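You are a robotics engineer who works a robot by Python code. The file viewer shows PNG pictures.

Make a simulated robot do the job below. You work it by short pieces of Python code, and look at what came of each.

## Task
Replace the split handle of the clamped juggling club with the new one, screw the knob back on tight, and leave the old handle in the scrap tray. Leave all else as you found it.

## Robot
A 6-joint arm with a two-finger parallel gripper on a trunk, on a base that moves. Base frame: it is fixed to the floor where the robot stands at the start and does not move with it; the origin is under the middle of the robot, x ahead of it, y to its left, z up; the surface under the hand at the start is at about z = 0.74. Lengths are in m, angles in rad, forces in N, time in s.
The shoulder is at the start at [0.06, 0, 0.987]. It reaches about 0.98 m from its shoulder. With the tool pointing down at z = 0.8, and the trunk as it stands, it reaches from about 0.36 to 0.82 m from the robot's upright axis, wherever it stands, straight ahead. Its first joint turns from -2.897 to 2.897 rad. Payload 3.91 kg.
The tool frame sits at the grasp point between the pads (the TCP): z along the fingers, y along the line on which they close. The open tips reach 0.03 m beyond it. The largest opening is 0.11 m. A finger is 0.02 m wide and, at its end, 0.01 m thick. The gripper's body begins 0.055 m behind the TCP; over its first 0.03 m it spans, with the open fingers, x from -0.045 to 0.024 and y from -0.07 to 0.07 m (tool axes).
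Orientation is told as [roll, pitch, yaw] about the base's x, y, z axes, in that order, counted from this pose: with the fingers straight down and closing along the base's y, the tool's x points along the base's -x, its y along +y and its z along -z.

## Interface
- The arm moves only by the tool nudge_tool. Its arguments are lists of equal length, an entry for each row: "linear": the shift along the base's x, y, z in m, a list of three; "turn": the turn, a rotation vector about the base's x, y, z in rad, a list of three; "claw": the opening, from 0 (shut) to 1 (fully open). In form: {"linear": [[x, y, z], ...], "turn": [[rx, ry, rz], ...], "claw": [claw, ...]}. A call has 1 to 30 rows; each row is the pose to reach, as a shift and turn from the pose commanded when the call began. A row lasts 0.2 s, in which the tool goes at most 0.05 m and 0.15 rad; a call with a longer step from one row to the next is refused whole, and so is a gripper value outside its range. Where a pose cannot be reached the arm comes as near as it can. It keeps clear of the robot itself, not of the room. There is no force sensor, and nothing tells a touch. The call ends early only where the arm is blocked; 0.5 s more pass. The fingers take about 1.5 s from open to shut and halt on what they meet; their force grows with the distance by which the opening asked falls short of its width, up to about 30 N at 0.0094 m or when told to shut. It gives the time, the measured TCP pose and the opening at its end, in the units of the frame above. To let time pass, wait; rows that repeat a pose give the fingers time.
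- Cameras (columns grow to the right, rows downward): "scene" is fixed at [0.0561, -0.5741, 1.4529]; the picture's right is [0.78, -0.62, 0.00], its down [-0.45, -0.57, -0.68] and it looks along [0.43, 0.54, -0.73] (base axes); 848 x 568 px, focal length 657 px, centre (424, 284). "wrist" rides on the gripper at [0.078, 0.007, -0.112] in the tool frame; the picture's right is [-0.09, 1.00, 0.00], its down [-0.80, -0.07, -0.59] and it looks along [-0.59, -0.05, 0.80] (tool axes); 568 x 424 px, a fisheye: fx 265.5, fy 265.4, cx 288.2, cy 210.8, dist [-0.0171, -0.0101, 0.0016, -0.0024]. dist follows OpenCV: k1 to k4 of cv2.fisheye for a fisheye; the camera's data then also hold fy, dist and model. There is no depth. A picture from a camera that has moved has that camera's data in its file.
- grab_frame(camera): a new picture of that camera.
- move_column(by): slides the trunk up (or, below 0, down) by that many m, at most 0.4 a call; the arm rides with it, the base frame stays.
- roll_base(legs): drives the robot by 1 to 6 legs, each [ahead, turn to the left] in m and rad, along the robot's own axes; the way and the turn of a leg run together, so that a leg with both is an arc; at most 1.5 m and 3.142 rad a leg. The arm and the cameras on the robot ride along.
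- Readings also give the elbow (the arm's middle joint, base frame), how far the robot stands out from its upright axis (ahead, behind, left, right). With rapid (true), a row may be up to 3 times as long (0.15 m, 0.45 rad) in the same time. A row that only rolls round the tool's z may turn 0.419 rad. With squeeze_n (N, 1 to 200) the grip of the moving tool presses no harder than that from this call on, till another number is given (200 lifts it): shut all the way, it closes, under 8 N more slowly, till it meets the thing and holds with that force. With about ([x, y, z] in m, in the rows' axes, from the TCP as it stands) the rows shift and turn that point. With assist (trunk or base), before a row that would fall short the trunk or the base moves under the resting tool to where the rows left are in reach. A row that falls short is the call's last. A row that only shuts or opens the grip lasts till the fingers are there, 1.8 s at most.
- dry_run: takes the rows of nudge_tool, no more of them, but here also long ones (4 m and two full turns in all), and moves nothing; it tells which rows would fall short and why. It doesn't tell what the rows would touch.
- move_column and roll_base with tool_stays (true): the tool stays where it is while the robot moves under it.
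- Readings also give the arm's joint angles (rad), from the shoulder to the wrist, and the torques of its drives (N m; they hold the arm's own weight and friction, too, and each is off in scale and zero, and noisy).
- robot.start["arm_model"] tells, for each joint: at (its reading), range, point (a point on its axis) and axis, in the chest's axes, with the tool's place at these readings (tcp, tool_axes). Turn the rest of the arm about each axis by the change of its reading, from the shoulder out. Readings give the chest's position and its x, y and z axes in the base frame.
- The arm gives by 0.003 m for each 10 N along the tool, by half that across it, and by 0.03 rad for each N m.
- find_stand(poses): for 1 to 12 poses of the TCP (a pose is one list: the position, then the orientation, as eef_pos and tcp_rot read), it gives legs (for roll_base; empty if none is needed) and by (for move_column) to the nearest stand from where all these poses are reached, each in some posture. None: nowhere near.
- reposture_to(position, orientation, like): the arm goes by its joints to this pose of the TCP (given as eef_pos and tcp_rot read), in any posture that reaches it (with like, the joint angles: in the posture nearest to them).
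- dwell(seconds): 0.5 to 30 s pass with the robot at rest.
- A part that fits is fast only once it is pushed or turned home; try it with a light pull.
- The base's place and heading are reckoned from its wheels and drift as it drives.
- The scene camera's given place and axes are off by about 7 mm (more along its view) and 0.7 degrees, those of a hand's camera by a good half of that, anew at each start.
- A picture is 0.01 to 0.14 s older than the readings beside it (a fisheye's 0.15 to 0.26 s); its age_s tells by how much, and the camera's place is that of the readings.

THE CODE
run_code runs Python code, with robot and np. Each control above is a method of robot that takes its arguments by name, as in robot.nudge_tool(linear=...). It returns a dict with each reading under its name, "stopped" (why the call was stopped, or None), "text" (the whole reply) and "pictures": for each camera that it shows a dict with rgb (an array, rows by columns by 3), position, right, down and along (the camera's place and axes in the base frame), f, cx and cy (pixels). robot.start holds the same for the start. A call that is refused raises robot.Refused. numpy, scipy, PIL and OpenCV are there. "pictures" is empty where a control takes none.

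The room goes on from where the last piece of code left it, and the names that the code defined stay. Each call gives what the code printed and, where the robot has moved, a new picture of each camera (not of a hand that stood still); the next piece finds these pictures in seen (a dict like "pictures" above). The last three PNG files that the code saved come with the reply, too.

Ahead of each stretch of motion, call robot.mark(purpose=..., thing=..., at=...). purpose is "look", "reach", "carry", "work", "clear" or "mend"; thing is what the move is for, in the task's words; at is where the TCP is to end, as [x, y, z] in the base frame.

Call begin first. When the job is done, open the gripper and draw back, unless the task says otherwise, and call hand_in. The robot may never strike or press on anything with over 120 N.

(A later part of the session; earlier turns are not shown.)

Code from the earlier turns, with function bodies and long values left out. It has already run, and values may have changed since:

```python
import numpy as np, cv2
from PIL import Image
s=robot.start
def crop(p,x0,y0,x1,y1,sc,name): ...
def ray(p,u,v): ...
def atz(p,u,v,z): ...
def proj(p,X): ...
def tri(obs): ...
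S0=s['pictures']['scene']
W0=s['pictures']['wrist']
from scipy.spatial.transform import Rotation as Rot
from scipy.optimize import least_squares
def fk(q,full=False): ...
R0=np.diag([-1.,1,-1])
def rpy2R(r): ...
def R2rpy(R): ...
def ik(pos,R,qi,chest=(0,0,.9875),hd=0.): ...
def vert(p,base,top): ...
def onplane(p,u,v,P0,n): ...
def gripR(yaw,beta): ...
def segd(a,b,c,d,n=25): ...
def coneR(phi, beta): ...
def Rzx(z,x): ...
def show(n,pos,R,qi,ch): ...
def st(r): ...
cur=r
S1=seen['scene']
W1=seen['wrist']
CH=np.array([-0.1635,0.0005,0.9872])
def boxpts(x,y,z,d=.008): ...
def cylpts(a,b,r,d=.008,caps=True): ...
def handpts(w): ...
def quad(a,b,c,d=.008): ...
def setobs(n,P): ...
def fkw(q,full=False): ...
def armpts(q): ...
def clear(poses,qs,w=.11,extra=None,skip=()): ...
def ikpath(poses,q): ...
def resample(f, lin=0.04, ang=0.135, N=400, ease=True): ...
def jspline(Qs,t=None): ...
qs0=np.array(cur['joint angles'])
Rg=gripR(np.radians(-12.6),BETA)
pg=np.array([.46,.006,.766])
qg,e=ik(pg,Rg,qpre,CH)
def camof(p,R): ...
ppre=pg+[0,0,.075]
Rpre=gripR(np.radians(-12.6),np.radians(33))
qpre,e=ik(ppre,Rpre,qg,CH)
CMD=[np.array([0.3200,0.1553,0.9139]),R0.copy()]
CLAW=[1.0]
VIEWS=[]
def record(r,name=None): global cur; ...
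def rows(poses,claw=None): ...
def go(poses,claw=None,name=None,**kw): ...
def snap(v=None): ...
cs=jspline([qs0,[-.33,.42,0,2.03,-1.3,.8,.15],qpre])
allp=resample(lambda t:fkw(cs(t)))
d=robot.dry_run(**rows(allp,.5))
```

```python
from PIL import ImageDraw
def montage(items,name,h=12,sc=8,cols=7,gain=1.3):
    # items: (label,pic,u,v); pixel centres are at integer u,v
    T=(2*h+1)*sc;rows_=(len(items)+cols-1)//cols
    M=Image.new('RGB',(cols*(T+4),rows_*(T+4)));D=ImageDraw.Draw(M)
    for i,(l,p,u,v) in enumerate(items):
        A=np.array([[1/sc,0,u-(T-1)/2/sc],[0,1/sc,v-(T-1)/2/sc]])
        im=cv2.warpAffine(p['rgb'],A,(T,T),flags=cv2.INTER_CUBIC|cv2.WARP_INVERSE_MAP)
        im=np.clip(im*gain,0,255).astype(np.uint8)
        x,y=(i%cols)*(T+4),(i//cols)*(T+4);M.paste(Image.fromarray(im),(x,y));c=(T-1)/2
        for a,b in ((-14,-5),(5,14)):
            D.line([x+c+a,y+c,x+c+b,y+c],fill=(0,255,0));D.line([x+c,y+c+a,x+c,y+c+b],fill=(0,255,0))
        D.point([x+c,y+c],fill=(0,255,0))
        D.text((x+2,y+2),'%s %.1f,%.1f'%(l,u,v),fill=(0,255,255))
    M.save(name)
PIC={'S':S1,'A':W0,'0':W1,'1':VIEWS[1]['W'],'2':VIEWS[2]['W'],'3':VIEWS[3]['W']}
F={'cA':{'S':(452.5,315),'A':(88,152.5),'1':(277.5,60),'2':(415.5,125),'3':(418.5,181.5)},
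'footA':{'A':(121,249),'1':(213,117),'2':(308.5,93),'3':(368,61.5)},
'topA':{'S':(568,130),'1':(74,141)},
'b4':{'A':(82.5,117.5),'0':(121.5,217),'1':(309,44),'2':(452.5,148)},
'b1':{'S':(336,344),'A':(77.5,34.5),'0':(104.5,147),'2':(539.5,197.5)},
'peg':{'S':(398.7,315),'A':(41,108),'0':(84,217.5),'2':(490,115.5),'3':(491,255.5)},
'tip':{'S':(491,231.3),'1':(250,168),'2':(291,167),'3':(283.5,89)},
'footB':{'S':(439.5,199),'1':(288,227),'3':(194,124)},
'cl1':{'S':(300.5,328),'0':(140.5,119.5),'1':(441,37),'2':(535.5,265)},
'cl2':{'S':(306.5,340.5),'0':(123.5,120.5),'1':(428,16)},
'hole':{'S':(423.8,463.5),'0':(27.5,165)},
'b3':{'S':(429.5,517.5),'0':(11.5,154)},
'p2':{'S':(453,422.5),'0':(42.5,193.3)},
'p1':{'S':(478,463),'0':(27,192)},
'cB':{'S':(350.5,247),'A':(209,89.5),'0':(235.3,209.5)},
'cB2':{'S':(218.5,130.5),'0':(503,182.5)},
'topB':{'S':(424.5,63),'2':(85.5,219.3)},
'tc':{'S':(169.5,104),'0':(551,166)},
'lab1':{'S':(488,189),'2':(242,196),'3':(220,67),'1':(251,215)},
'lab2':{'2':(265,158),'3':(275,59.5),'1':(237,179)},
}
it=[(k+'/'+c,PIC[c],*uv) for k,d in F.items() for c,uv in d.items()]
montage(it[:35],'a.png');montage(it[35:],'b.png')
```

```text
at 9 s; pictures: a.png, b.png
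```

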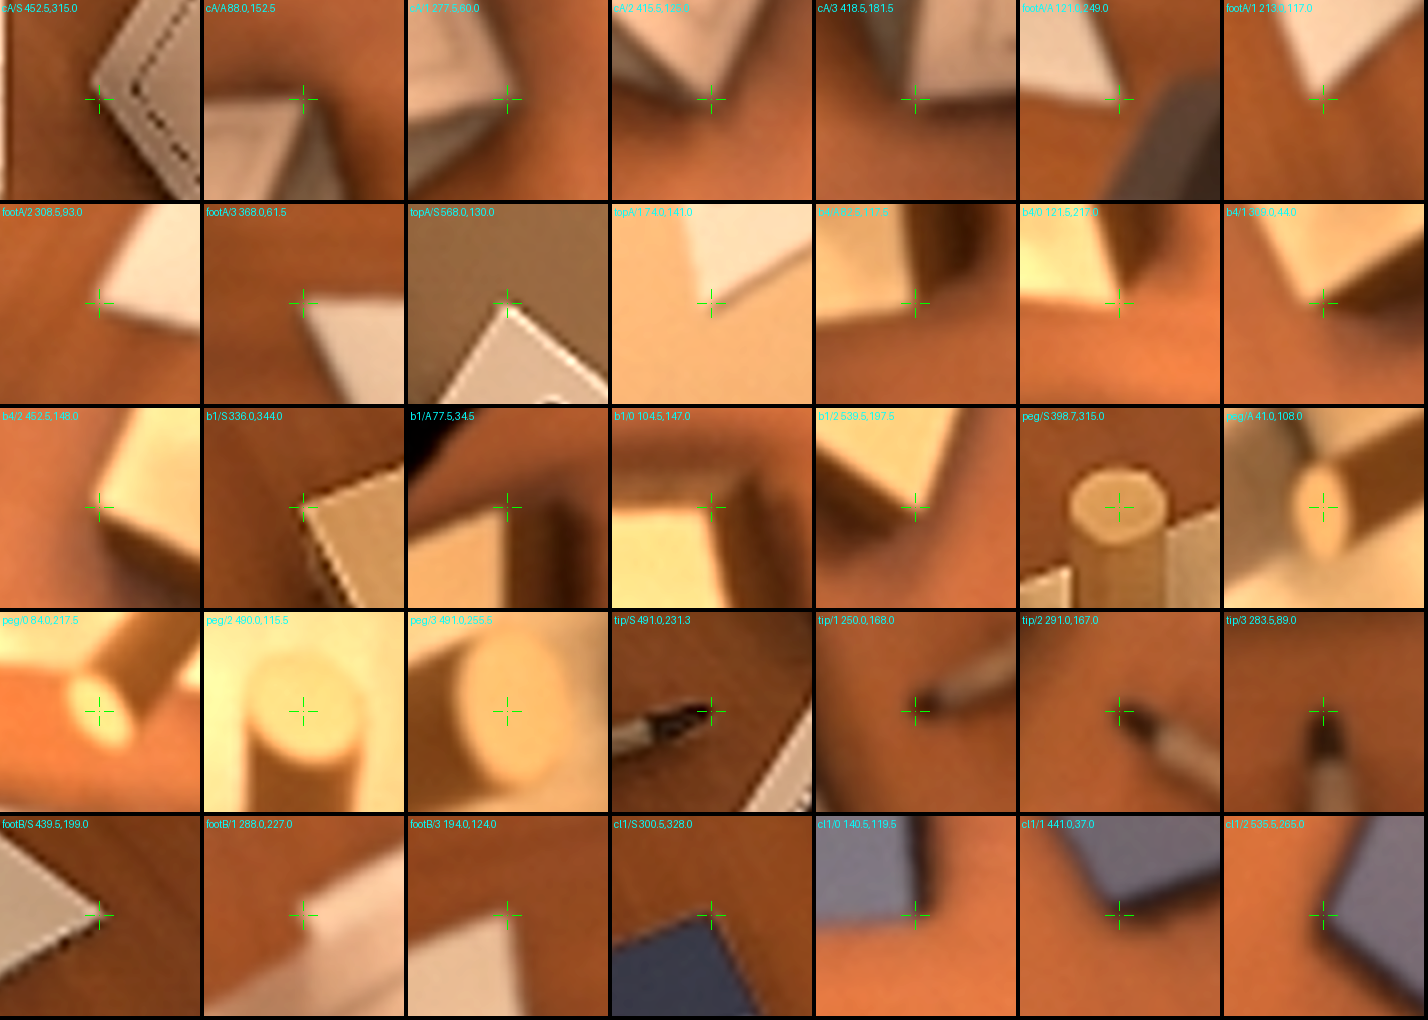

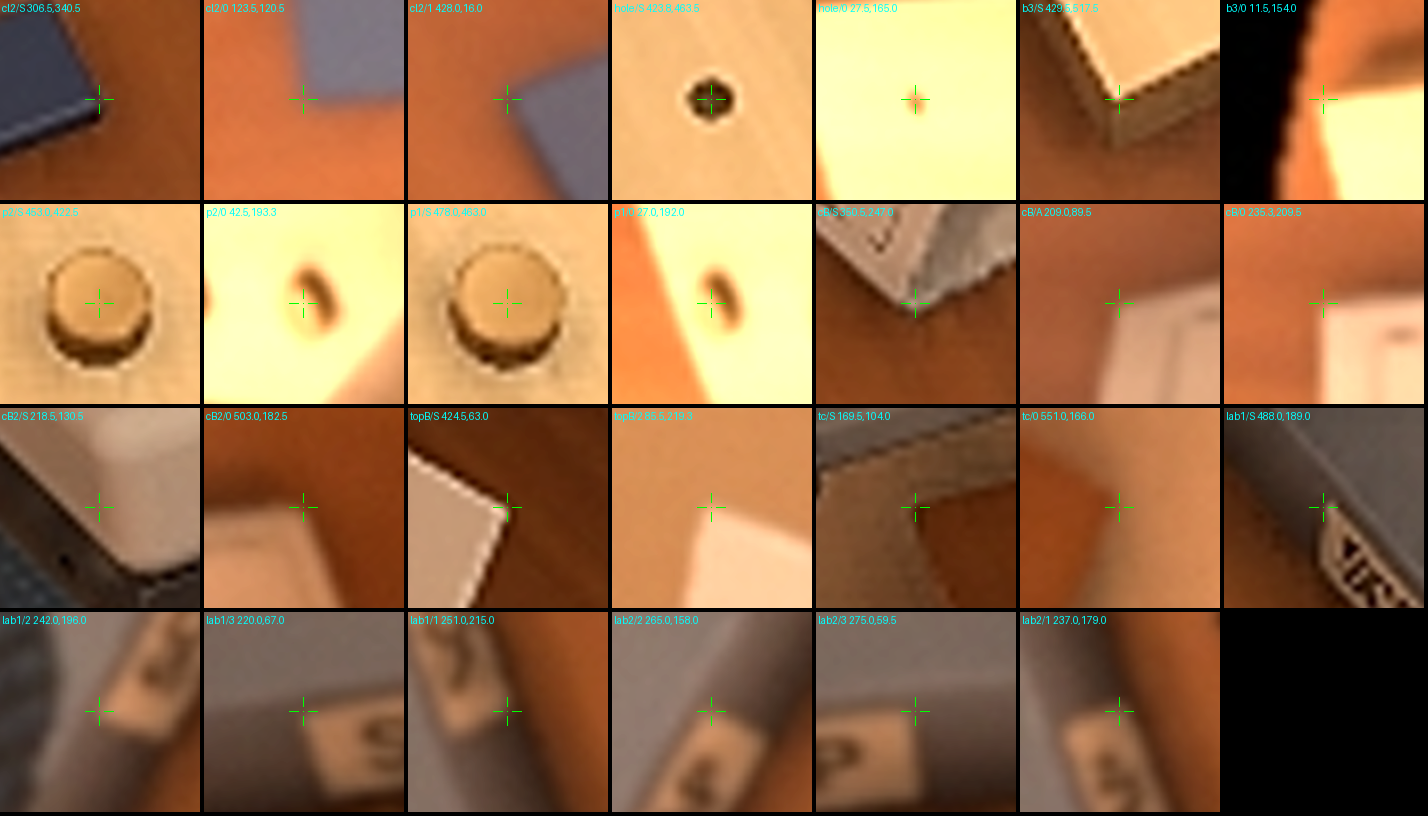

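```python
F={'cA':{'S':(451.5,312.9),'A':(88.6,152.3),'1':(278.6,59.3),'2':(415.7,124.8),'3':(417.4,181.4)},
'footA':{'A':(121.3,249.6),'1':(212.2,117.2),'2':(307.8,93),'3':(368,61)},
'topA':{'S':(567.8,130.2),'1':(73.3,141.7)},
'b4':{'A':(82.3,118.2),'0':(121.7,217.6),'1':(307.3,44.3),'2':(451.6,147.9)},
'b1':{'S':(336,344),'A':(77,34.5),'0':(104,147.2),'2':(539.8,198.1)},
'peg':{'S':(398.6,314.9),'A':(40.8,108.5),'0':(84.2,217.5),'2':(490.1,115),'3':(492,255.3)},
'tip':{'S':(491,231.3),'1':(250,168),'2':(291.3,167),'3':(283.7,89.2)},
'footB':{'S':(440.3,198.8),'1':(287.3,226),'3':(194.2,123.3)},
'cl1':{'S':(300.4,328),'0':(140.5,120.2),'1':(440,36.2),'2':(535.5,265.5)},
'cl2':{'S':(306.6,340.8),'0':(123.9,121),'1':(427.9,15.5)},
'hole':{'S':(423.8,463.5),'0':(27.6,165.4)},
'b3':{'S':(429.2,517.7),'0':(11,153.7)},
'p2':{'S':(452.9,421.9),'0':(42.2,194.3)},
'p1':{'S':(478.3,462),'0':(26.5,193)},
'cB':{'S':(350.2,247.8),'A':(209,90),'0':(235,209.4)},
'cB2':{'S':(218.5,130.5),'0':(503.2,182.3)},
'topB':{'S':(424.3,63.3),'2':(84.8,219.2)},
'tc':{'S':(169.5,103.8),'0':(550.5,165.5)},
'lab1':{'S':(488.7,188.3),'2':(242.3,197),'3':(220,67),'1':(245,218.3)},
'lab2':{'2':(265,158),'3':(275.2,59.2),'1':(230,180.5)},
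}
def Rc(p): return np.c_[p['right'],p['down'],p['along']]
def ortho(R): u,_,vt=np.linalg.svd(R);return u@vt
RM0=ortho(np.mean([v['read'][1].T@Rc(v['W']) for v in VIEWS],0));TM0=np.mean([v['read'][1].T@(v['W']['position']-v['read'][0]) for v in VIEWS],0)
print(RM0,TM0)
WI={k:W0[k] for k in('f','fy','cx','cy','dist','model')}
def mk(pos,R,intr,rgb=None): return dict(position=pos,right=R[:,0],down=R[:,1],along=R[:,2],rgb=rgb,**intr)
SI={k:S0[k] for k in('f','cx','cy')}
def rv(x): return Rot.from_rotvec(x).as_matrix()
def toolpose(k):
    if k=='A': return np.array(s['eef_pos']),rpy2R(s['tcp_rot'])
    return VIEWS[int(k)]['read']
TOOLPTS=[]   # (camera key, point in the tool, u, v, sigma px)
def BA(F,verbose=True):
    global RM,TM,SC,PT,DV
    ks=sorted({c for d in F.values() for c in d if c!='S'}|{t[0][1:] for t in TOOLPTS if t[0][0]=='S'});names=list(F)
    def un(x):
        RM=RM0@rv(x[:3]);TM=TM0+x[3:6];SC=mk(S0['position']+x[9:12],ortho(Rc(S0))@rv(x[6:9]),SI)
        C={'S':SC};DV={}
        for i,k in enumerate(ks):
            d=x[12+6*i:18+6*i];p,R=toolpose(k);R=rv(d[:3])@R;p=p+d[3:];DV[k]=(p,R);C[k]=mk(p+R@TM,R@RM,WI)
        return RM,TM,SC,C,DV,x[12+6*len(ks):].reshape(-1,3)
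    def res(x):
        RM,TM,SC,C,DV,X=un(x);o=[x[:3]/.006,x[3:6]/.004,x[6:9]/.012,x[9:12]/.008]
        for i,k in enumerate(ks):
            d=x[12+6*i:18+6*i];o+=[d[:3]/(.004 if k=='A' else .0012),d[3:]/(np.array([.004,.003,.0006]) if k=='A' else .0006)]
        for n,P in zip(names,X):
            for c,uv in F[n].items():o.append((proj(C[c],P)-uv)/(.4 if c=='S' else .5))
        for c,P,u,v,sg in TOOLPTS:
            if c[0]=='S': p,R=DV[c[1:]];o.append((proj(SC,p+R@P)-[u,v])/sg)
            else:o.append((proj(mk(TM,RM,WI),P)-[u,v])/sg)
        return np.concatenate(o)
    x0=np.zeros(12+6*len(ks));C=un(np.r_[x0,0,0,0])[3]
    X0=np.array([tri([(C[c],*uv) for c,uv in F[n].items()])[0] for n in names])
    r=least_squares(res,np.r_[x0,X0.ravel()],loss='soft_l1',f_scale=1.5,x_scale=.001)
    RM,TM,SC,C,DV,X=un(r.x);PT=dict(zip(names,X))
    cov=np.linalg.inv(r.jac.T@r.jac);sd=np.sqrt(np.diag(cov))
    print('cost',r.cost,len(r.fun),len(r.x));print('mount',r.x[:6]*1000,'sd',sd[:6]*1000);print('scene',r.x[6:12]*1000,'sd',sd[6:12]*1000)
    if verbose:
        for i,k in enumerate(ks):print(k,(r.x[12+6*i:18+6*i]*1000).round(1))
        for j,n in enumerate(names):print(n,PT[n],(sd[12+6*len(ks)+3*j:][:3]*1000).round(1),{c:tuple((proj(C[c],PT[n])-uv).round(1).tolist()) for c,uv in F[n].items()})
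    return C
C=BA(F)
def wc(v):
    k=str([i for i,x in enumerate(VIEWS) if x is v][0]);p,R=DV.get(k,v['read']);return mk(p+R@TM,R@RM,WI,v['W']['rgb'])
def sc(v): return dict(SC,rgb=v['S']['rgb'])
def tc(v): return mk(TM,RM,WI,v['W']['rgb'])   # wrist camera in the tool frame
it=[]
for i in (0,3):
    v=VIEWS[i]
    for sy in (-1,1):
        for sx in (1,-1):
            it.append(('W%d %d %d'%(i,sx,sy),v['W'],*proj(tc(v),[sx*.01,sy*v['w']/2,.03])))
for i in (0,1,2,3):
    v=VIEWS[i];p,R=DV[str(i)]
    for sy in (-1,1):
        it.append(('S%d %d'%(i,sy),v['S'],*proj(SC,p+R@[0,sy*(v['w']/2+.005),.03])))
montage(it,'a.png',h=16,sc=8,cols=4,gain=1.5)
```

```text
[[-0.0876 -0.8008 -0.5925]
 [ 0.9962 -0.071  -0.0514]
 [-0.0009 -0.5948  0.8039]] [ 0.078   0.0079 -0.111 ]
cost 38.5638071418609 166 102
mount [ 2.1802  0.334   7.5152  0.766   0.3669 -5.5543] sd [2.5777 2.4238 4.5422 1.7928 1.1057 3.1789]
scene [  4.5549   7.4672  -7.1615   5.0992 -10.3387   5.617 ] sd [3.8618 3.8524 4.5316 4.4464 5.5876 4.3476]
0 [-0.2  0.   0.5 -0.   0.  -0.1]
1 [-0.6  0.1  0.4  0.  -0.8  0.2]
2 [  1.8  -0.1 -12.7  -0.4   2.6  -0.7]
3 [-0.3  0.2  0.7  0.4 -0.3  0.3]
A [-1.  -1.1 -0.7 -1.6  0.8  0.1]
cA [ 0.4825 -0.1286  0.7458] [2.7 1.9 4.4] {'S': (0.2, -0.1), 'A': (-0.1, 0.2), '1': (0.2, 0.0), '2': (-0.1, 0.9), '3': (0.5, 0.1)}
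footA [ 0.6706 -0.1612  0.7456] [5.  3.1 5.2] {'A': (0.1, 0.2), '1': (-0.3, 0.0), '2': (0.4, 0.3), '3': (0.1, -0.1)}
topA [ 0.6316 -0.1556  1.006 ] [3.6 2.3 3. ] {'S': (0.0, -0.1), '1': (0.1, -0.1)}
b4 [ 0.4294 -0.1055  0.7579] [2.5 2.  4.6] {'A': (-0.0, -0.3), '0': (0.1, -0.3), '1': (-0.5, 0.2), '2': (0.1, -0.0)}
b1 [ 0.316  -0.0832  0.7579] [1.9 1.8 4.5] {'S': (0.0, 0.1), 'A': (-0.1, -0.1), '0': (-0.3, 0.1), '2': (-0.2, 0.3)}
peg [ 0.389  -0.1281  0.8077] [2.2 2.  4. ] {'S': (0.1, -0.2), 'A': (0.1, -0.2), '0': (-0.0, -0.3), '2': (0.4, 0.1), '3': (0.0, -0.5)}
tip [ 0.6449 -0.0338  0.7452] [3.9 1.4 4.5] {'S': (-0.2, 0.4), '1': (-0.0, 0.1), '2': (-0.5, -0.1), '3': (0.1, -0.0)}
footB [0.6333 0.0811 0.7448] [4.1 1.1 4.7] {'S': (-0.0, 0.1), '1': (0.1, -0.2), '3': (-0.2, -0.2)}
cl1 [ 0.297  -0.0198  0.7456] [1.9 1.5 4.6] {'S': (0.2, -0.0), '0': (0.1, -0.2), '1': (-0.2, -0.4), '2': (-0.1, 0.5)}
cl2 [ 0.292  -0.045   0.7459] [1.9 1.6 4.7] {'S': (0.3, -0.1), '0': (0.0, -0.1), '1': (0.2, -0.1)}
hole [ 0.2998 -0.2945  0.7579] [2.3 3.3 4.6] {'S': (0.0, -0.0), '0': (-0.0, -0.1)}
b3 [ 0.2642 -0.3489  0.7566] [2.4 3.7 4.7] {'S': (-0.1, 0.1), '0': (0.2, 0.5)}
p2 [ 0.3595 -0.2759  0.7648] [2.5 3.1 4.5] {'S': (-0.0, 0.0), '0': (0.0, 0.1)}
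p1 [ 0.3482 -0.3349  0.765 ] [2.6 3.5 4.5] {'S': (-0.0, 0.0), '0': (0.0, 0.1)}
cB [0.4433 0.0743 0.7443] [2.5 0.9 4.6] {'S': (-0.3, 0.4), 'A': (-0.0, 0.1), '0': (0.1, 0.5)}
cB2 [0.4292 0.503  0.7425] [5.2 9.1 8.4] {'S': (0.1, -0.1), '0': (-0.1, -0.2)}
topB [0.5991 0.0865 1.0023] [3.5 1.8 3. ] {'S': (-0.1, -0.2), '2': (0.2, -0.1)}
tc [0.3837 0.6114 0.7646] [14.6 46.9 28.2] {'S': (-0.0, -0.0), '0': (-0.1, -0.0)}
lab1 [0.7005 0.0348 0.7643] [4.4 1.2 4.4] {'S': (-0.0, -0.1), '2': (-0.5, -0.4), '3': (0.1, 0.6), '1': (0.1, 0.0)}
lab2 [ 0.6744 -0.0329  0.7726] [8.1 2.  6.9] {'2': (0.3, -0.5), '3': (-0.5, 0.0), '1': (0.0, 0.0)}
at 9 s; pictures: a.png
```

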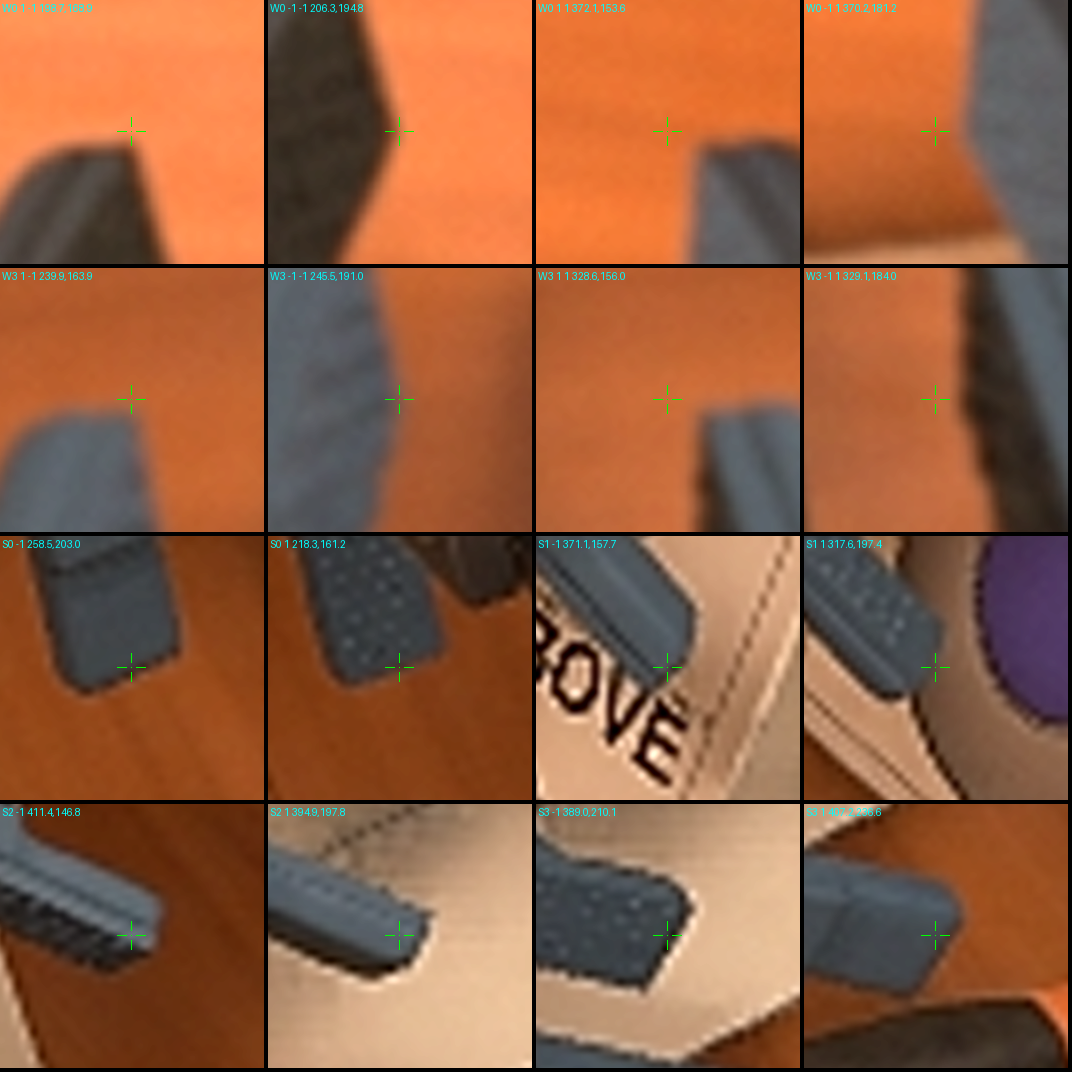

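```python
RMn=R0.T@Rc(W0);RMn=ortho(rpy2R(s['tcp_rot']).T@Rc(W0))
for v in VIEWS:
    print(v['read'][1].T@(v['W']['position']-v['read'][0]),Rot.from_matrix(ortho(Rc(v['W']))@(v['read'][1]@RMn).T).as_rotvec()*1000,v['W']['age_s'])
print(rpy2R(s['tcp_rot']).T@(W0['position']-s['eef_pos']))
g=robot.grab_frame(camera='wrist');print({k:v for k,v in g.items() if k not in('pictures',)});p=g['pictures']['wrist'];print({a:b for a,b in p.items() if a!='rgb'});print({a:b for a,b in VIEWS[3]['W'].items() if a!='rgb'})
print(np.abs(p['rgb'].astype(int)-VIEWS[3]['W']['rgb']).mean())
fl=cv2.calcOpticalFlowFarneback(cv2.cvtColor(VIEWS[3]['W']['rgb'],cv2.COLOR_RGB2GRAY),cv2.cvtColor(p['rgb'],cv2.COLOR_RGB2GRAY),None,.5,3,15,3,5,1.1,0)
print([fl[y,x] for x,y in ((247,69),(447,58),(100,190),(285,92),(490,255))])
off={(0,1,-1):(.3,1.7),(0,-1,-1):(0,.2),(0,1,1):(3.7,1.8),(0,-1,1):(3.9,.3),(3,1,-1):(.5,1.2),(3,1,1):(4.2,1.3)}
TOOLPTS=[]
for (i,sx,sy),o in off.items():
    P=np.array([sx*.01,sy*VIEWS[i]['w']/2,.03]);uv=proj(tc(VIEWS[i]),P)+o;TOOLPTS.append(('W',P,uv[0],uv[1],.7))
for k,sx,sy,u,v_ in (('0',-1,1,223.9,159.7),('0',1,1,213,163.7),('3',1,-1,392.2,206.9),('3',-1,-1,386.4,216.8),('2',1,-1,414.4,148.6),('2',-1,-1,408.4,151.5),('A',-1,1,319.2,122),('A',1,1,309.2,124.8)):
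    w=.11 if k=='A' else VIEWS[int(k)]['w'];TOOLPTS.append(('S'+k,np.array([sx*.01,sy*w/2,.03]),u,v_,.6))
```

```text
[ 0.0785  0.0089 -0.1105] [ 0.3393 -0.307  -1.7264] 0.196
[ 0.0776  0.0073 -0.1101] [ 3.776   2.747  -1.3052] 0.217
[ 0.0772  0.0087 -0.1116] [ 2.2233  1.331  -1.6704] 0.213
[ 0.0786  0.0068 -0.112 ] [ 0.8742  3.1332 -0.0738] 0.225
[ 0.0787  0.0081 -0.1103]
{'stopped': None, 'text': 'taken', 'taken': ''}
{'position': array([0.4086, 0.0125, 0.9672]), 'right': array([-0.2645, -0.9618, -0.0711]), 'down': array([-0.8964,  0.2723, -0.3499]), 'along': array([ 0.3559, -0.0288, -0.9341]), 'f': 265.5, 'cx': 288.2, 'cy': 210.8, 'fy': 265.4, 'dist': array([-0.0171, -0.0101,  0.0016, -0.0024]), 'model': 'fisheye', 'age_s': 0.225}
{'position': array([0.4086, 0.0125, 0.9672]), 'right': array([-0.2645, -0.9618, -0.0711]), 'down': array([-0.8964,  0.2723, -0.3499]), 'along': array([ 0.3559, -0.0288, -0.9341]), 'f': 265.5, 'cx': 288.2, 'cy': 210.8, 'fy': 265.4, 'dist': array([-0.0171, -0.0101,  0.0016, -0.0024]), 'model': 'fisheye', 'age_s': 0.225}
6.3901640977943135
[array([-0.004,  0.004], dtype=float32), array([-0.0003, -0.0051], dtype=float32), array([0.0022, 0.0226], dtype=float32), array([0.0318, 0.0034], dtype=float32), array([0.0009, 0.0193], dtype=float32)]
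at 9 s; pictures: none, as the robot has not moved
```

```python
RM0=RMn
def toolpose(k):
    if k=='A': rd=(np.array(s['eef_pos']),rpy2R(s['tcp_rot']));W=W0
    else: rd=VIEWS[int(k)]['read'];W=VIEWS[int(k)]['W']
    Rw=ortho(Rc(W))@RMn.T;R=ortho(.6*rd[1]+.4*Rw);pw=W['position']-R@TM0
    return (rd[0]+pw)/2,R
C=BA(F)
for i,v in enumerate(VIEWS):
    p,R=fkw(v['q']);print(i,'fk-read',(p-v['read'][0])*1000,Rot.from_matrix(R@v['read'][1].T).as_rotvec()*1000)
```

```text
cost 60.82046216477753 194 102
mount [-1.8359  3.704   6.7377  0.5865 -1.2469 -2.8294] sd [1.9573 1.8617 3.1622 0.4922 0.4655 0.574 ]
scene [  4.3811   7.4696 -10.0845   8.8074  -6.4975   0.6543] sd [2.9069 3.454  2.6756 3.519  3.3891 3.227 ]
0 [-1.  -0.3  1.3  0.6 -0.3  0. ]
1 [-0.2  0.5  0.1 -0.5  0.  -0. ]
2 [  4.3   0.1 -13.3  -0.2   2.2  -1.2]
3 [-0.5 -0.1  0.4  0.2 -0.8  0.3]
A [-2.3  0.   1.1 -1.8  1.8  0.5]
cA [ 0.4839 -0.1276  0.7451] [0.8 1.  1.3] {'S': (0.3, -0.1), 'A': (-0.1, 0.2), '1': (0.2, -0.0), '2': (-0.0, 1.0), '3': (0.5, 0.1)}
footA [ 0.6717 -0.1599  0.744 ] [3.5 2.6 3.1] {'A': (0.2, -0.1), '1': (-0.3, -0.0), '2': (0.2, 0.2), '3': (0.0, -0.1)}
topA [ 0.6318 -0.1536  1.0037] [1.6 1.4 1. ] {'S': (-0.0, 0.0), '1': (-0.0, 0.0)}
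b4 [ 0.4311 -0.1051  0.7569] [0.9 1.3 1.8] {'A': (-0.0, -0.1), '0': (0.2, -0.2), '1': (-0.4, 0.2), '2': (0.2, -0.0)}
b1 [ 0.318 -0.083  0.757] [0.8 1.  1.2] {'S': (0.1, 0.2), 'A': (-0.1, -0.1), '0': (-0.3, 0.3), '2': (-0.1, 0.4)}
peg [ 0.3907 -0.1276  0.8067] [0.7 1.  1.1] {'S': (0.2, -0.1), 'A': (-0.1, -0.1), '0': (-0.0, -0.1), '2': (0.9, 0.4), '3': (-0.0, -0.5)}
tip [ 0.6452 -0.0328  0.7442] [1.6 0.9 1.5] {'S': (-0.2, 0.4), '1': (0.0, 0.1), '2': (-0.6, 0.0), '3': (0.2, -0.2)}
footB [0.6335 0.0817 0.7436] [1.9 1.  1.8] {'S': (-0.1, 0.1), '1': (0.3, -0.2), '3': (-0.1, -0.4)}
cl1 [ 0.299  -0.0201  0.7448] [0.7 0.8 1.3] {'S': (0.1, 0.0), '0': (0.0, 0.0), '1': (-0.0, -0.3), '2': (-0.1, 0.3)}
cl2 [ 0.294  -0.0452  0.7452] [0.8 0.9 1.3] {'S': (0.3, -0.0), '0': (-0.1, 0.1), '1': (0.4, -0.0)}
hole [ 0.3025 -0.2929  0.7572] [1.3 1.7 1.8] {'S': (0.1, -0.0), '0': (-0.1, -0.2)}
b3 [ 0.2672 -0.347   0.7559] [1.5 1.9 2. ] {'S': (-0.1, 0.1), '0': (0.2, 0.5)}
p2 [ 0.3618 -0.2743  0.7641] [1.2 1.6 1.7] {'S': (-0.0, 0.0), '0': (0.0, 0.0)}
p1 [ 0.3506 -0.333   0.7644] [1.4 1.8 1.9] {'S': (-0.0, 0.0), '0': (0.0, 0.1)}
cB [0.4439 0.074  0.7434] [0.9 0.7 1.4] {'S': (-0.6, 0.4), 'A': (-0.1, 0.3), '0': (0.1, 0.4)}
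cB2 [0.4313 0.5058 0.7371] [4.1 8.2 6.3] {'S': (0.0, -0.1), '0': (-0.1, -0.1)}
topB [0.5973 0.0849 1.001 ] [1.8 1.7 1.2] {'S': (-0.0, -0.1), '2': (0.1, -0.0)}
tc [0.3923 0.6388 0.7447] [13.4 44.7 26.5] {'S': (-0.0, -0.1), '0': (-0.2, -0.1)}
lab1 [0.7003 0.0356 0.7632] [2.  0.9 1.5] {'S': (-0.1, -0.0), '2': (-0.5, -0.2), '3': (0.2, 0.3), '1': (0.1, -0.0)}
lab2 [ 0.6744 -0.0318  0.7715] [6.8 1.6 5.3] {'2': (0.2, -0.3), '3': (-0.3, -0.1), '1': (0.1, 0.0)}
0 fk-read [-0.473   0.2247 -0.909 ] [-1.041   0.185   0.0001]
1 fk-read [-0.05   -0.7681 -0.6862] [ 2.2483  1.789  -1.8011]
2 fk-read [-1.511  -1.5674 -0.9282] [ 1.7678 -0.3687 -1.8855]
3 fk-read [-1.1102 -1.2965  0.3689] [1.0738 1.7829 0.9754]
at 9 s; pictures: none, as the robot has not moved
```

```python
old3=VIEWS[3]['W']
r=robot.dwell(seconds=0.5);v=record(r,'pre settled')
def snap(v=None,n=4):
    v=v or VIEWS[-1]
    for key,cam in (('W','wrist'),('S','scene')):
        L=[robot.grab_frame(camera=cam)['pictures'][cam] for _ in range(n)]
        v[key]=dict(L[-1],rgb=np.clip(np.mean([x['rgb'] for x in L],0)+.5,0,255).astype(np.uint8))
    return v
snap()
def track(p0,p1,uvs,win=15,guess=None):
    g0=cv2.cvtColor(p0['rgb'],cv2.COLOR_RGB2GRAY).astype(np.float32);g1=cv2.cvtColor(p1['rgb'],cv2.COLOR_RGB2GRAY).astype(np.float32)
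    g1=np.clip(g1*g0.mean()/g1.mean(),0,255)
    a=np.array(uvs,np.float32).reshape(-1,1,2)
    b,stt,e=cv2.calcOpticalFlowPyrLK(g0.astype(np.uint8),g1.astype(np.uint8),a,None,winSize=(win,win),maxLevel=2)
    return b.reshape(-1,2)
ks=[n for n in F if '3' in F[n]];b=track(old3,v['W'],[F[n]['3'] for n in ks])
for n,x in zip(ks,b):print(n,x-F[n]['3']);F[n]['4']=tuple(x.tolist());del F[n]['3']
```

```text
#4 pre settled t 9.3 stop None cmd [0.46  0.006 0.841] err mm [ 0.6  1.4 -0.8] mrad [-0.7 -3.1 -2.7] w 0.0547 q [-0.11, 0.6, 0.0, 2.257, -2.719, 0.733, -0.138] tau [-0.58, -13.87, -0.02, -4.12, -0.02, 0.77, 0.01] chz 0.9869
cA [-0.3771 -0.7363]
footA [-0.2255 -0.6274]
peg [-0.385  -0.6632]
tip [-0.1872 -1.0688]
footB [-0.6265 -1.2994]
lab1 [-0.2205 -1.3061]
lab2 [-0.2268 -0.9964]
at 9 s; pictures: scene, wrist
```

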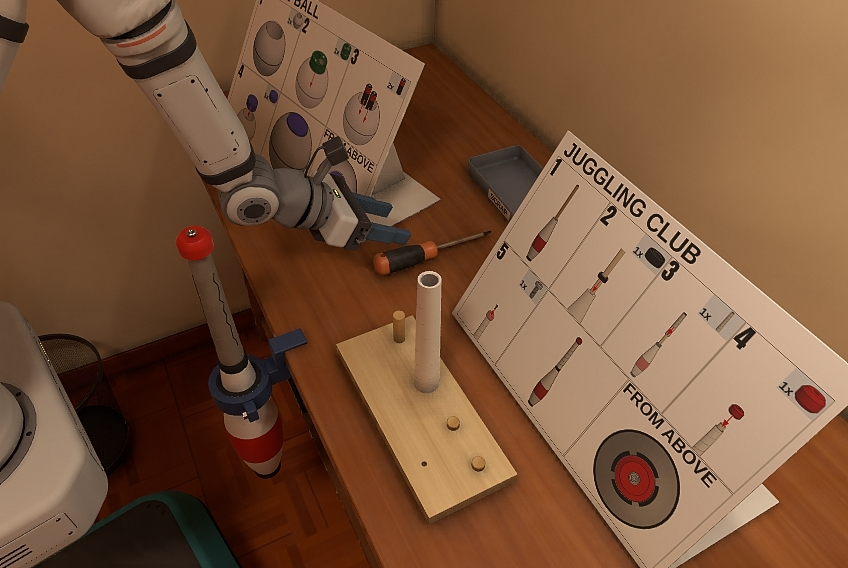

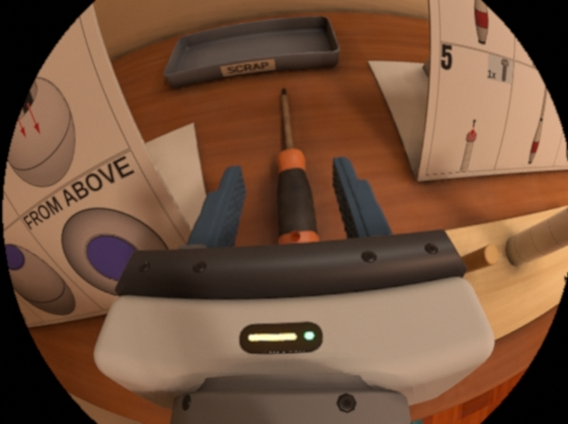

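```python
LAG={}
for k,t in (('1',.4),('2',.7)):
    (p1,R1),(p0_,R0_)=fkw(cs(t)),fkw(cs(t-.01));w=Rot.from_matrix(R1@R0_.T).as_rotvec();n=np.linalg.norm(w);LAG[k]=np.r_[w,p1-p0_]/n
def BA(F,verbose=True):
    global RM,TM,SC,PT,DV
    ks=sorted({c for d in F.values() for c in d if c!='S'}|{t[0][1:] for t in TOOLPTS if t[0][0]=='S'});names=list(F);lk=list(LAG);n0=12+6*len(ks);n1=n0+len(lk)
    TP={k:toolpose(k) for k in ks};RS=ortho(Rc(S0))
    def un(x):
        RM=RM0@rv(x[:3]);TM=TM0+x[3:6];SC=mk(S0['position']+x[9:12],RS@rv(x[6:9]),SI)
        C={'S':SC};DV={}
        for i,k in enumerate(ks):
            d=x[12+6*i:18+6*i];p,R=TP[k];R=rv(d[:3])@R;p=p+d[3:];DV[k]=(p,R)
            if k in LAG: l=-x[n0+lk.index(k)]*LAG[k];R=rv(l[:3])@R;p=p+l[3:]
            C[k]=mk(p+R@TM,R@RM,WI)
        return RM,TM,SC,C,DV,x[n1:].reshape(-1,3)
    def rob(e): return e/(1+(e/2)**2)**.25
    def res(x):
        RM,TM,SC,C,DV,X=un(x);o=[x[:3]/.006,x[3:6]/.004,x[6:9]/.012,x[9:12]/.008,(x[n0:n1]-.01)/.012]
        for i,k in enumerate(ks):
            d=x[12+6*i:18+6*i];o+=[d[:3]/(.004 if k=='A' else .0015),d[3:]/(np.array([.004,.003,.0006]) if k=='A' else .0006)]
        for n,P in zip(names,X):
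            for c,uv in F[n].items():o.append(rob((proj(C[c],P)-uv)/(.35 if c=='S' else .4)))
        for c,P,u,v,sg in TOOLPTS:
            if c[0]=='S': p,R=DV[c[1:]];o.append(rob((proj(SC,p+R@P)-[u,v])/sg))
            else:o.append((proj(mk(TM,RM,WI),P)-[u,v])/sg)
        return np.concatenate(o)
    x0=np.zeros(n1);C=un(np.r_[x0,0,0,0])[3]
    X0=np.array([tri([(C[c],*uv) for c,uv in F[n].items()])[0] for n in names])
    r=least_squares(res,np.r_[x0,X0.ravel()],x_scale=.001)
    RM,TM,SC,C,DV,X=un(r.x);PT=dict(zip(names,X))
    cov=np.linalg.inv(r.jac.T@r.jac);sd=np.sqrt(np.diag(cov))
    print('cost',r.cost,len(r.fun),len(r.x),'lag',r.x[n0:n1]);print('mount',r.x[:6]*1000,'sd',sd[:6]*1000);print('scene',r.x[6:12]*1000,'sd',sd[6:12]*1000)
    if verbose:
        for i,k in enumerate(ks):print(k,(r.x[12+6*i:18+6*i]*1000).round(1))
        for j,n in enumerate(names):print(n,PT[n],(sd[n1+3*j:][:3]*1000).round(1),{c:tuple((proj(C[c],PT[n])-uv).round(1).tolist()) for c,uv in F[n].items()})
        print([tuple((proj(SC,DV[c[1:]][0]+DV[c[1:]][1]@P)-[u,v]).round(1).tolist()) if c[0]=='S' else tuple((proj(mk(TM,RM,WI),P)-[u,v]).round(1).tolist()) for c,P,u,v,sg in TOOLPTS])
    return C
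F['lab2'].pop('1')
C=BA(F)
def zoom(p,x0,y0,x1,y1,sc_,name=None,curves=(),gain=1.0,grid=10):
    # exact pixel-centre mapping; curves are lists of pixel points
    W_,H_=int((x1-x0)*sc_),int((y1-y0)*sc_)
    im=cv2.warpAffine(p['rgb'],np.array([[1/sc_,0,x0],[0,1/sc_,y0]]),(W_,H_),flags=cv2.INTER_CUBIC|cv2.WARP_INVERSE_MAP)
    im=Image.fromarray(np.clip(im*gain,0,255).astype(np.uint8));D=ImageDraw.Draw(im)
    if grid:
        for u in range(int(np.ceil(x0/grid))*grid,int(x1),grid):D.line([(u-x0)*sc_,0,(u-x0)*sc_,8],fill=(0,255,255));D.text(((u-x0)*sc_+2,8),str(u),fill=(0,255,255))
        for u in range(int(np.ceil(y0/grid))*grid,int(y1),grid):D.line([0,(u-y0)*sc_,8,(u-y0)*sc_],fill=(0,255,255));D.text((10,(u-y0)*sc_-4),str(u),fill=(0,255,255))
    for c in curves:
        c=(np.array(c,float).reshape(-1,2)-[x0,y0])*sc_
        if len(c)==1:x,y=c[0];D.line([x-5,y,x+5,y],fill=(0,255,0));D.line([x,y-5,x,y+5],fill=(0,255,0))
        else:
            for x,y in c:D.ellipse([x-.8,y-.8,x+.8,y+.8],fill=(0,255,0))
    if name: im.save(name)
    return im
def hcat(ims,name):
    M=Image.new('RGB',(sum(i.width+4 for i in ims),max(i.height for i in ims)));x=0
    for i in ims:M.paste(i,(x,0));x+=i.width+4
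    M.save(name)
zoom(S1,365,220,500,290,9,'a.png',gain=1.4)
hcat([zoom(VIEWS[4]['W'],260,80,335,250,6,gain=1.3),zoom(W0,125,95,190,205,8,gain=1.3)],'b.png');zoom(VIEWS[1]['W'],240,105,365,180,9,'c.png',gain=1.3)
```

```text
cost 34.183747036207976 200 110 lag [0.0041 0.0259]
mount [-5.0182  4.1681  5.3869  0.7297 -1.295  -1.8363] sd [1.7643 1.5649 2.3647 0.4003 0.3654 0.4802]
scene [  6.2864   7.6406 -10.5137   8.5405  -6.5414  -1.2708] sd [2.451  2.7481 2.1818 2.7332 2.6168 2.5463]
0 [ 0.3 -0.4  0.6  0.4  0.1 -0.2]
1 [-0.8 -0.2 -0.4 -0.2  0.1  0.5]
2 [ 1.2  0.7  0.1  0.1  0.2 -1. ]
3 [-0.   0.   0.  -0.1 -0.1 -0.2]
4 [-0.6 -0.3 -0.2 -0.1 -0.4  0.5]
A [-1.2  1.4 -0.5 -1.8  2.1  0.4]
cA [ 0.4844 -0.1268  0.7445] [0.7 0.7 1. ] {'S': (0.2, -0.1), 'A': (-0.1, 0.3), '1': (0.2, -0.0), '2': (-0.3, 0.6), '4': (0.5, 0.2)}
footA [ 0.6717 -0.159   0.7437] [2.8 2.  2.5] {'A': (0.2, -0.1), '1': (-0.2, -0.1), '2': (0.1, 0.2), '4': (0.1, -0.2)}
topA [ 0.6315 -0.1535  1.0035] [1.2 1.  0.8] {'S': (-0.0, 0.1), '1': (-0.2, 0.1)}
b4 [ 0.4313 -0.1037  0.7569] [0.7 1.  1.5] {'A': (-0.1, -0.2), '0': (0.2, -0.2), '1': (-0.3, 0.3), '2': (0.1, -0.1)}
b1 [ 0.3186 -0.082   0.7562] [0.6 0.7 1. ] {'S': (-0.1, 0.1), 'A': (0.0, -0.2), '0': (-0.2, 0.1), '2': (-0.2, -0.0)}
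peg [ 0.3912 -0.1269  0.806 ] [0.6 0.7 0.9] {'S': (0.2, -0.1), 'A': (-0.1, 0.0), '0': (0.0, -0.1), '2': (0.4, 0.1), '4': (-0.1, -0.1)}
tip [ 0.6456 -0.0323  0.7444] [1.3 0.6 1.2] {'S': (-0.1, 0.4), '1': (-0.1, 0.1), '2': (-0.2, 0.2), '4': (0.1, -0.2)}
footB [0.634  0.0822 0.744 ] [1.6 0.8 1.5] {'S': (0.0, -0.1), '1': (0.2, -0.2), '4': (-0.1, -0.1)}
cl1 [ 0.2996 -0.0191  0.7442] [0.6 0.7 1. ] {'S': (-0.0, -0.1), '0': (0.2, -0.1), '1': (0.1, -0.1), '2': (-0.0, -0.2)}
cl2 [ 0.2947 -0.0445  0.7444] [0.6 0.7 1.1] {'S': (0.3, -0.0), '0': (-0.1, 0.0), '1': (0.4, -0.0)}
hole [ 0.3032 -0.2921  0.7561] [1.  1.3 1.5] {'S': (0.1, -0.1), '0': (-0.1, -0.2)}
b3 [ 0.2679 -0.3462  0.7547] [1.1 1.4 1.6] {'S': (-0.1, 0.1), '0': (0.1, 0.4)}
p2 [ 0.3624 -0.2735  0.7632] [0.9 1.2 1.4] {'S': (0.0, -0.0), '0': (-0.0, -0.0)}
p1 [ 0.3513 -0.3322  0.7634] [1.1 1.3 1.5] {'S': (-0.0, 0.0), '0': (0.0, 0.0)}
cB [0.4443 0.0747 0.7432] [0.7 0.6 1.1] {'S': (-0.7, 0.5), 'A': (-0.0, 0.2), '0': (0.1, 0.4)}
cB2 [0.4315 0.5058 0.7375] [3.3 6.7 5.1] {'S': (0.0, -0.0), '0': (-0.0, -0.0)}
topB [0.5938 0.0807 1.004 ] [1.3 1.  0.8] {'S': (-0.0, -0.1), '2': (0.1, -0.0)}
tc [0.3941 0.6446 0.7417] [11.  36.5 21.5] {'S': (0.0, 0.0), '0': (0.0, 0.0)}
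lab1 [0.7006 0.0359 0.7641] [1.7 0.7 1.3] {'S': (0.1, -0.3), '2': (0.2, 0.1), '1': (-0.2, -0.1), '4': (0.0, 0.2)}
lab2 [ 0.6837 -0.0329  0.7647] [7.4 1.4 5.9] {'2': (0.2, -0.3), '4': (-0.3, 0.0)}
[(-0.2, -1.2), (0.2, 0.7), (0.0, -0.6), (-0.7, 1.2), (0.6, -0.6), (-1.1, -0.3), (0.7, -0.8), (-1.2, 0.2), (0.4, -0.7), (-0.3, 0.2), (-0.4, -0.0), (-0.3, 0.2), (0.8, -0.4), (-0.3, 1.1)]
at 9 s; pictures: a.png, b.png, c.png
```

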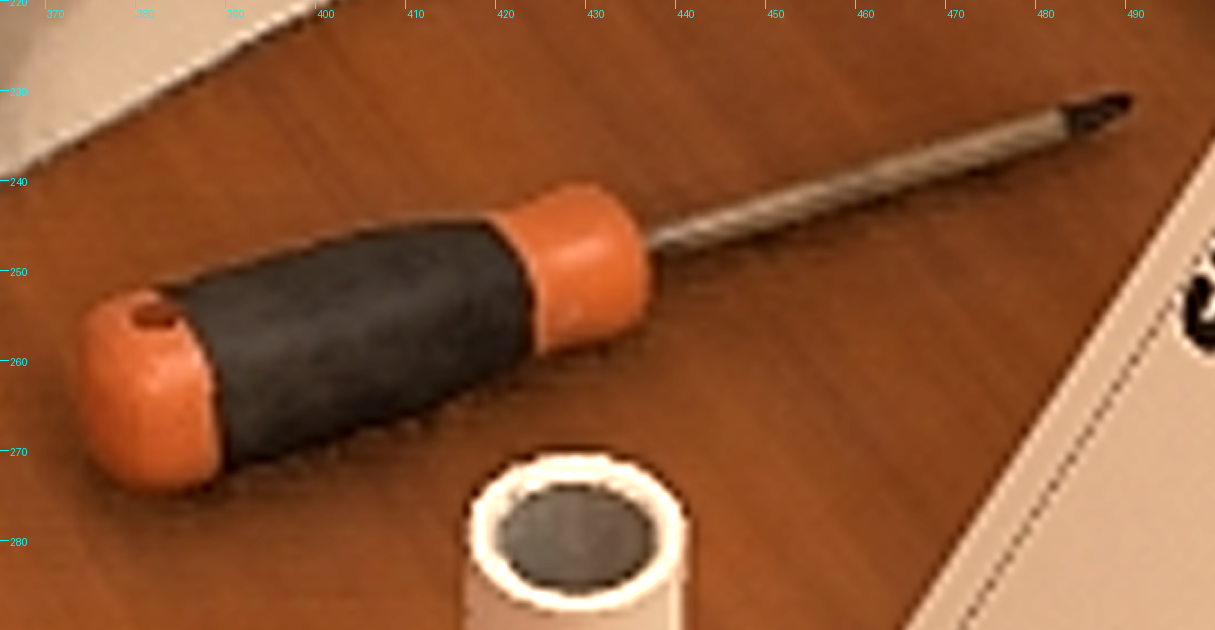

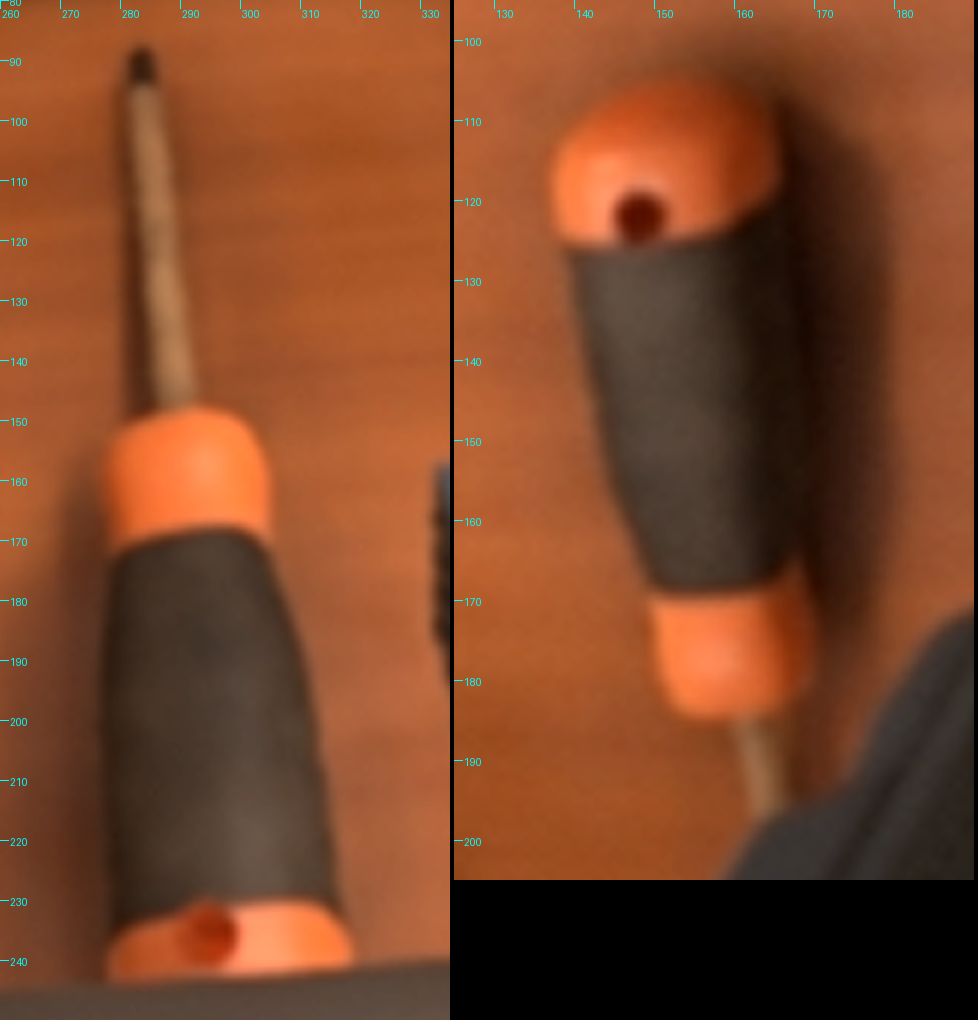

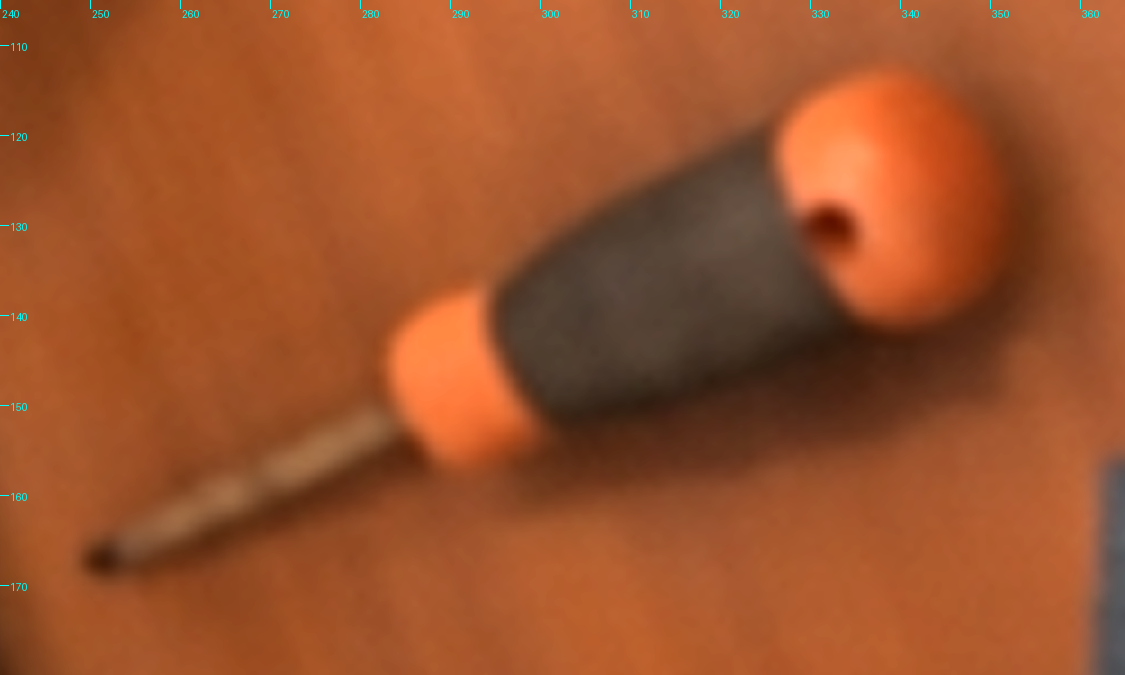

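```python
def rayline(cam,u,v,P,a):
    o,d=ray(cam,u,v);n=np.cross(d,a);nn=np.linalg.norm(n);n/=nn
    t=np.cross(o-P,d)@np.cross(a,d)/nn**2
    return (o-P)@n,t
pairs=[('S',(392.8,249.7),(397.2,270.2)),('S',(407.2,245.3),(411.7,265.8)),('S',(428.9,240.3),(431.7,258.3)),('S',(380,252.3),(384.4,274.7)),
('4',(277,193.3),(312,190.8)),('4',(278,226.7),(316.2,224.2)),('4',(277.7,160),(305.2,158.3)),
('1',(240+860/9,105+70/9),(240+945/9,105+315/9)),('1',(240+620/9,105+192/9),(240+690/9,105+388/9)),('1',(240+445/9,105+295/9),(240+495/9,105+462/9))]
cen=[('S',438.3,246.7),('S',482.8,233.8),('4',289.2,146.7),('4',284.2,95.8),('1',240+380/9,105+422/9),('1',240+140/9,105+541/9)]
def dirv(yaw,el): return np.array([np.cos(yaw)*np.cos(el),np.sin(yaw)*np.cos(el),np.sin(el)])
def f(x):
    a=dirv(x[3],x[4]);o=[(x[:3]-PT['tip'])*.7]
    o.append([(rayline(C[c],*p1,x[:3],a)[0]+rayline(C[c],*p2,x[:3],a)[0])/2 for c,p1,p2 in pairs]);o.append([rayline(C[c],u,v,x[:3],a)[0] for c,u,v in cen]);return np.concatenate(o)
r=least_squares(f,np.r_[PT['tip'],-.2,-.05],x_scale=.001);SDtip=r.x[:3];SDa=dirv(*r.x[3:]);print(SDtip,np.degrees(r.x[3:]),(r.fun*1000).round(1))
for c,p1,p2 in pairs:print(c,np.array(rayline(C[c],*p1,SDtip,SDa))*1000,np.array(rayline(C[c],*p2,SDtip,SDa))*1000)
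print('butt',rayline(C['S'],373.9,263.3,SDtip,SDa),'front',rayline(C['S'],437,247,SDtip,SDa),'tipstart',rayline(C['S'],483,233.6,SDtip,SDa))
H,e=tri([(C['A'],148.1,122.1),(C['1'],332.1,130.2),(C['4'],294.8,235.8),(C['S'],382.1,255.2)]);print('hole',H,e,(H-SDtip)@SDa)
for t in (.2,.18,.16,.14):print(t,SDtip-SDa*t)
print('ring',tri([(C['S'],233,363),(C['0'],135,41)]))
for z in (.96,.97,.98):print(atz(SC,191,232.3,z))
```

```text
[ 0.6456 -0.0323  0.7449] [-10.9388  -3.6958] [ 0.  -0.   0.3  0.4  0.2 -0.   0.  -0.4 -1.1 -0.1 -0.1  1.3  0.8 -0.4 -0.  -0.9 -0.4  0.7  0.2]
S [ -15.4495 -170.1012] [  16.1585 -172.6955]
S [ -15.818  -145.6543] [  16.1215 -148.0966]
S [ -13.9659 -108.7033] [  13.9504 -112.7113]
S [ -17.0148 -190.8954] [  17.0755 -194.3308]
4 [ -15.9692 -144.7392] [  15.0786 -145.7847]
4 [ -17.1012 -176.3458] [  14.8736 -177.451 ]
4 [ -13.1763 -108.6539] [  13.0277 -110.0136]
1 [  16.6578 -196.2645] [ -16.8704 -192.3693]
1 [  15.9725 -151.7737] [ -13.3643 -147.936 ]
1 [  14.0007 -112.7402] [ -12.3864 -107.0176]
butt (np.float64(-0.0037618825348634255), np.float64(-0.20496339197878766)) front (np.float64(-0.0004913069818848204), np.float64(-0.09865702822004162)) tipstart (np.float64(-0.0002643834331991779), np.float64(-0.014844078569544073))
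hole [0.46   0.0065 0.7714] [array([-0.3,  0.2]), array([0.7, 0.8]), array([0.9, 0.8]), array([ 0.5, -0.2])] -0.19091554177985773
0.2 [0.4497 0.0056 0.7578]
0.18 [0.4693 0.0018 0.7565]
0.16 [ 0.4889 -0.002   0.7552]
0.14 [ 0.5085 -0.0058  0.7539]
ring (array([ 0.1999, -0.0087,  0.7338]), [array([ 0.3, -0.1]), array([ 0. , -0.3])])
[0.2032 0.0023 0.96  ]
[ 0.2004 -0.0095  0.97  ]
[ 0.1975 -0.0214  0.98  ]
at 9 s; pictures: none, as the robot has not moved
```

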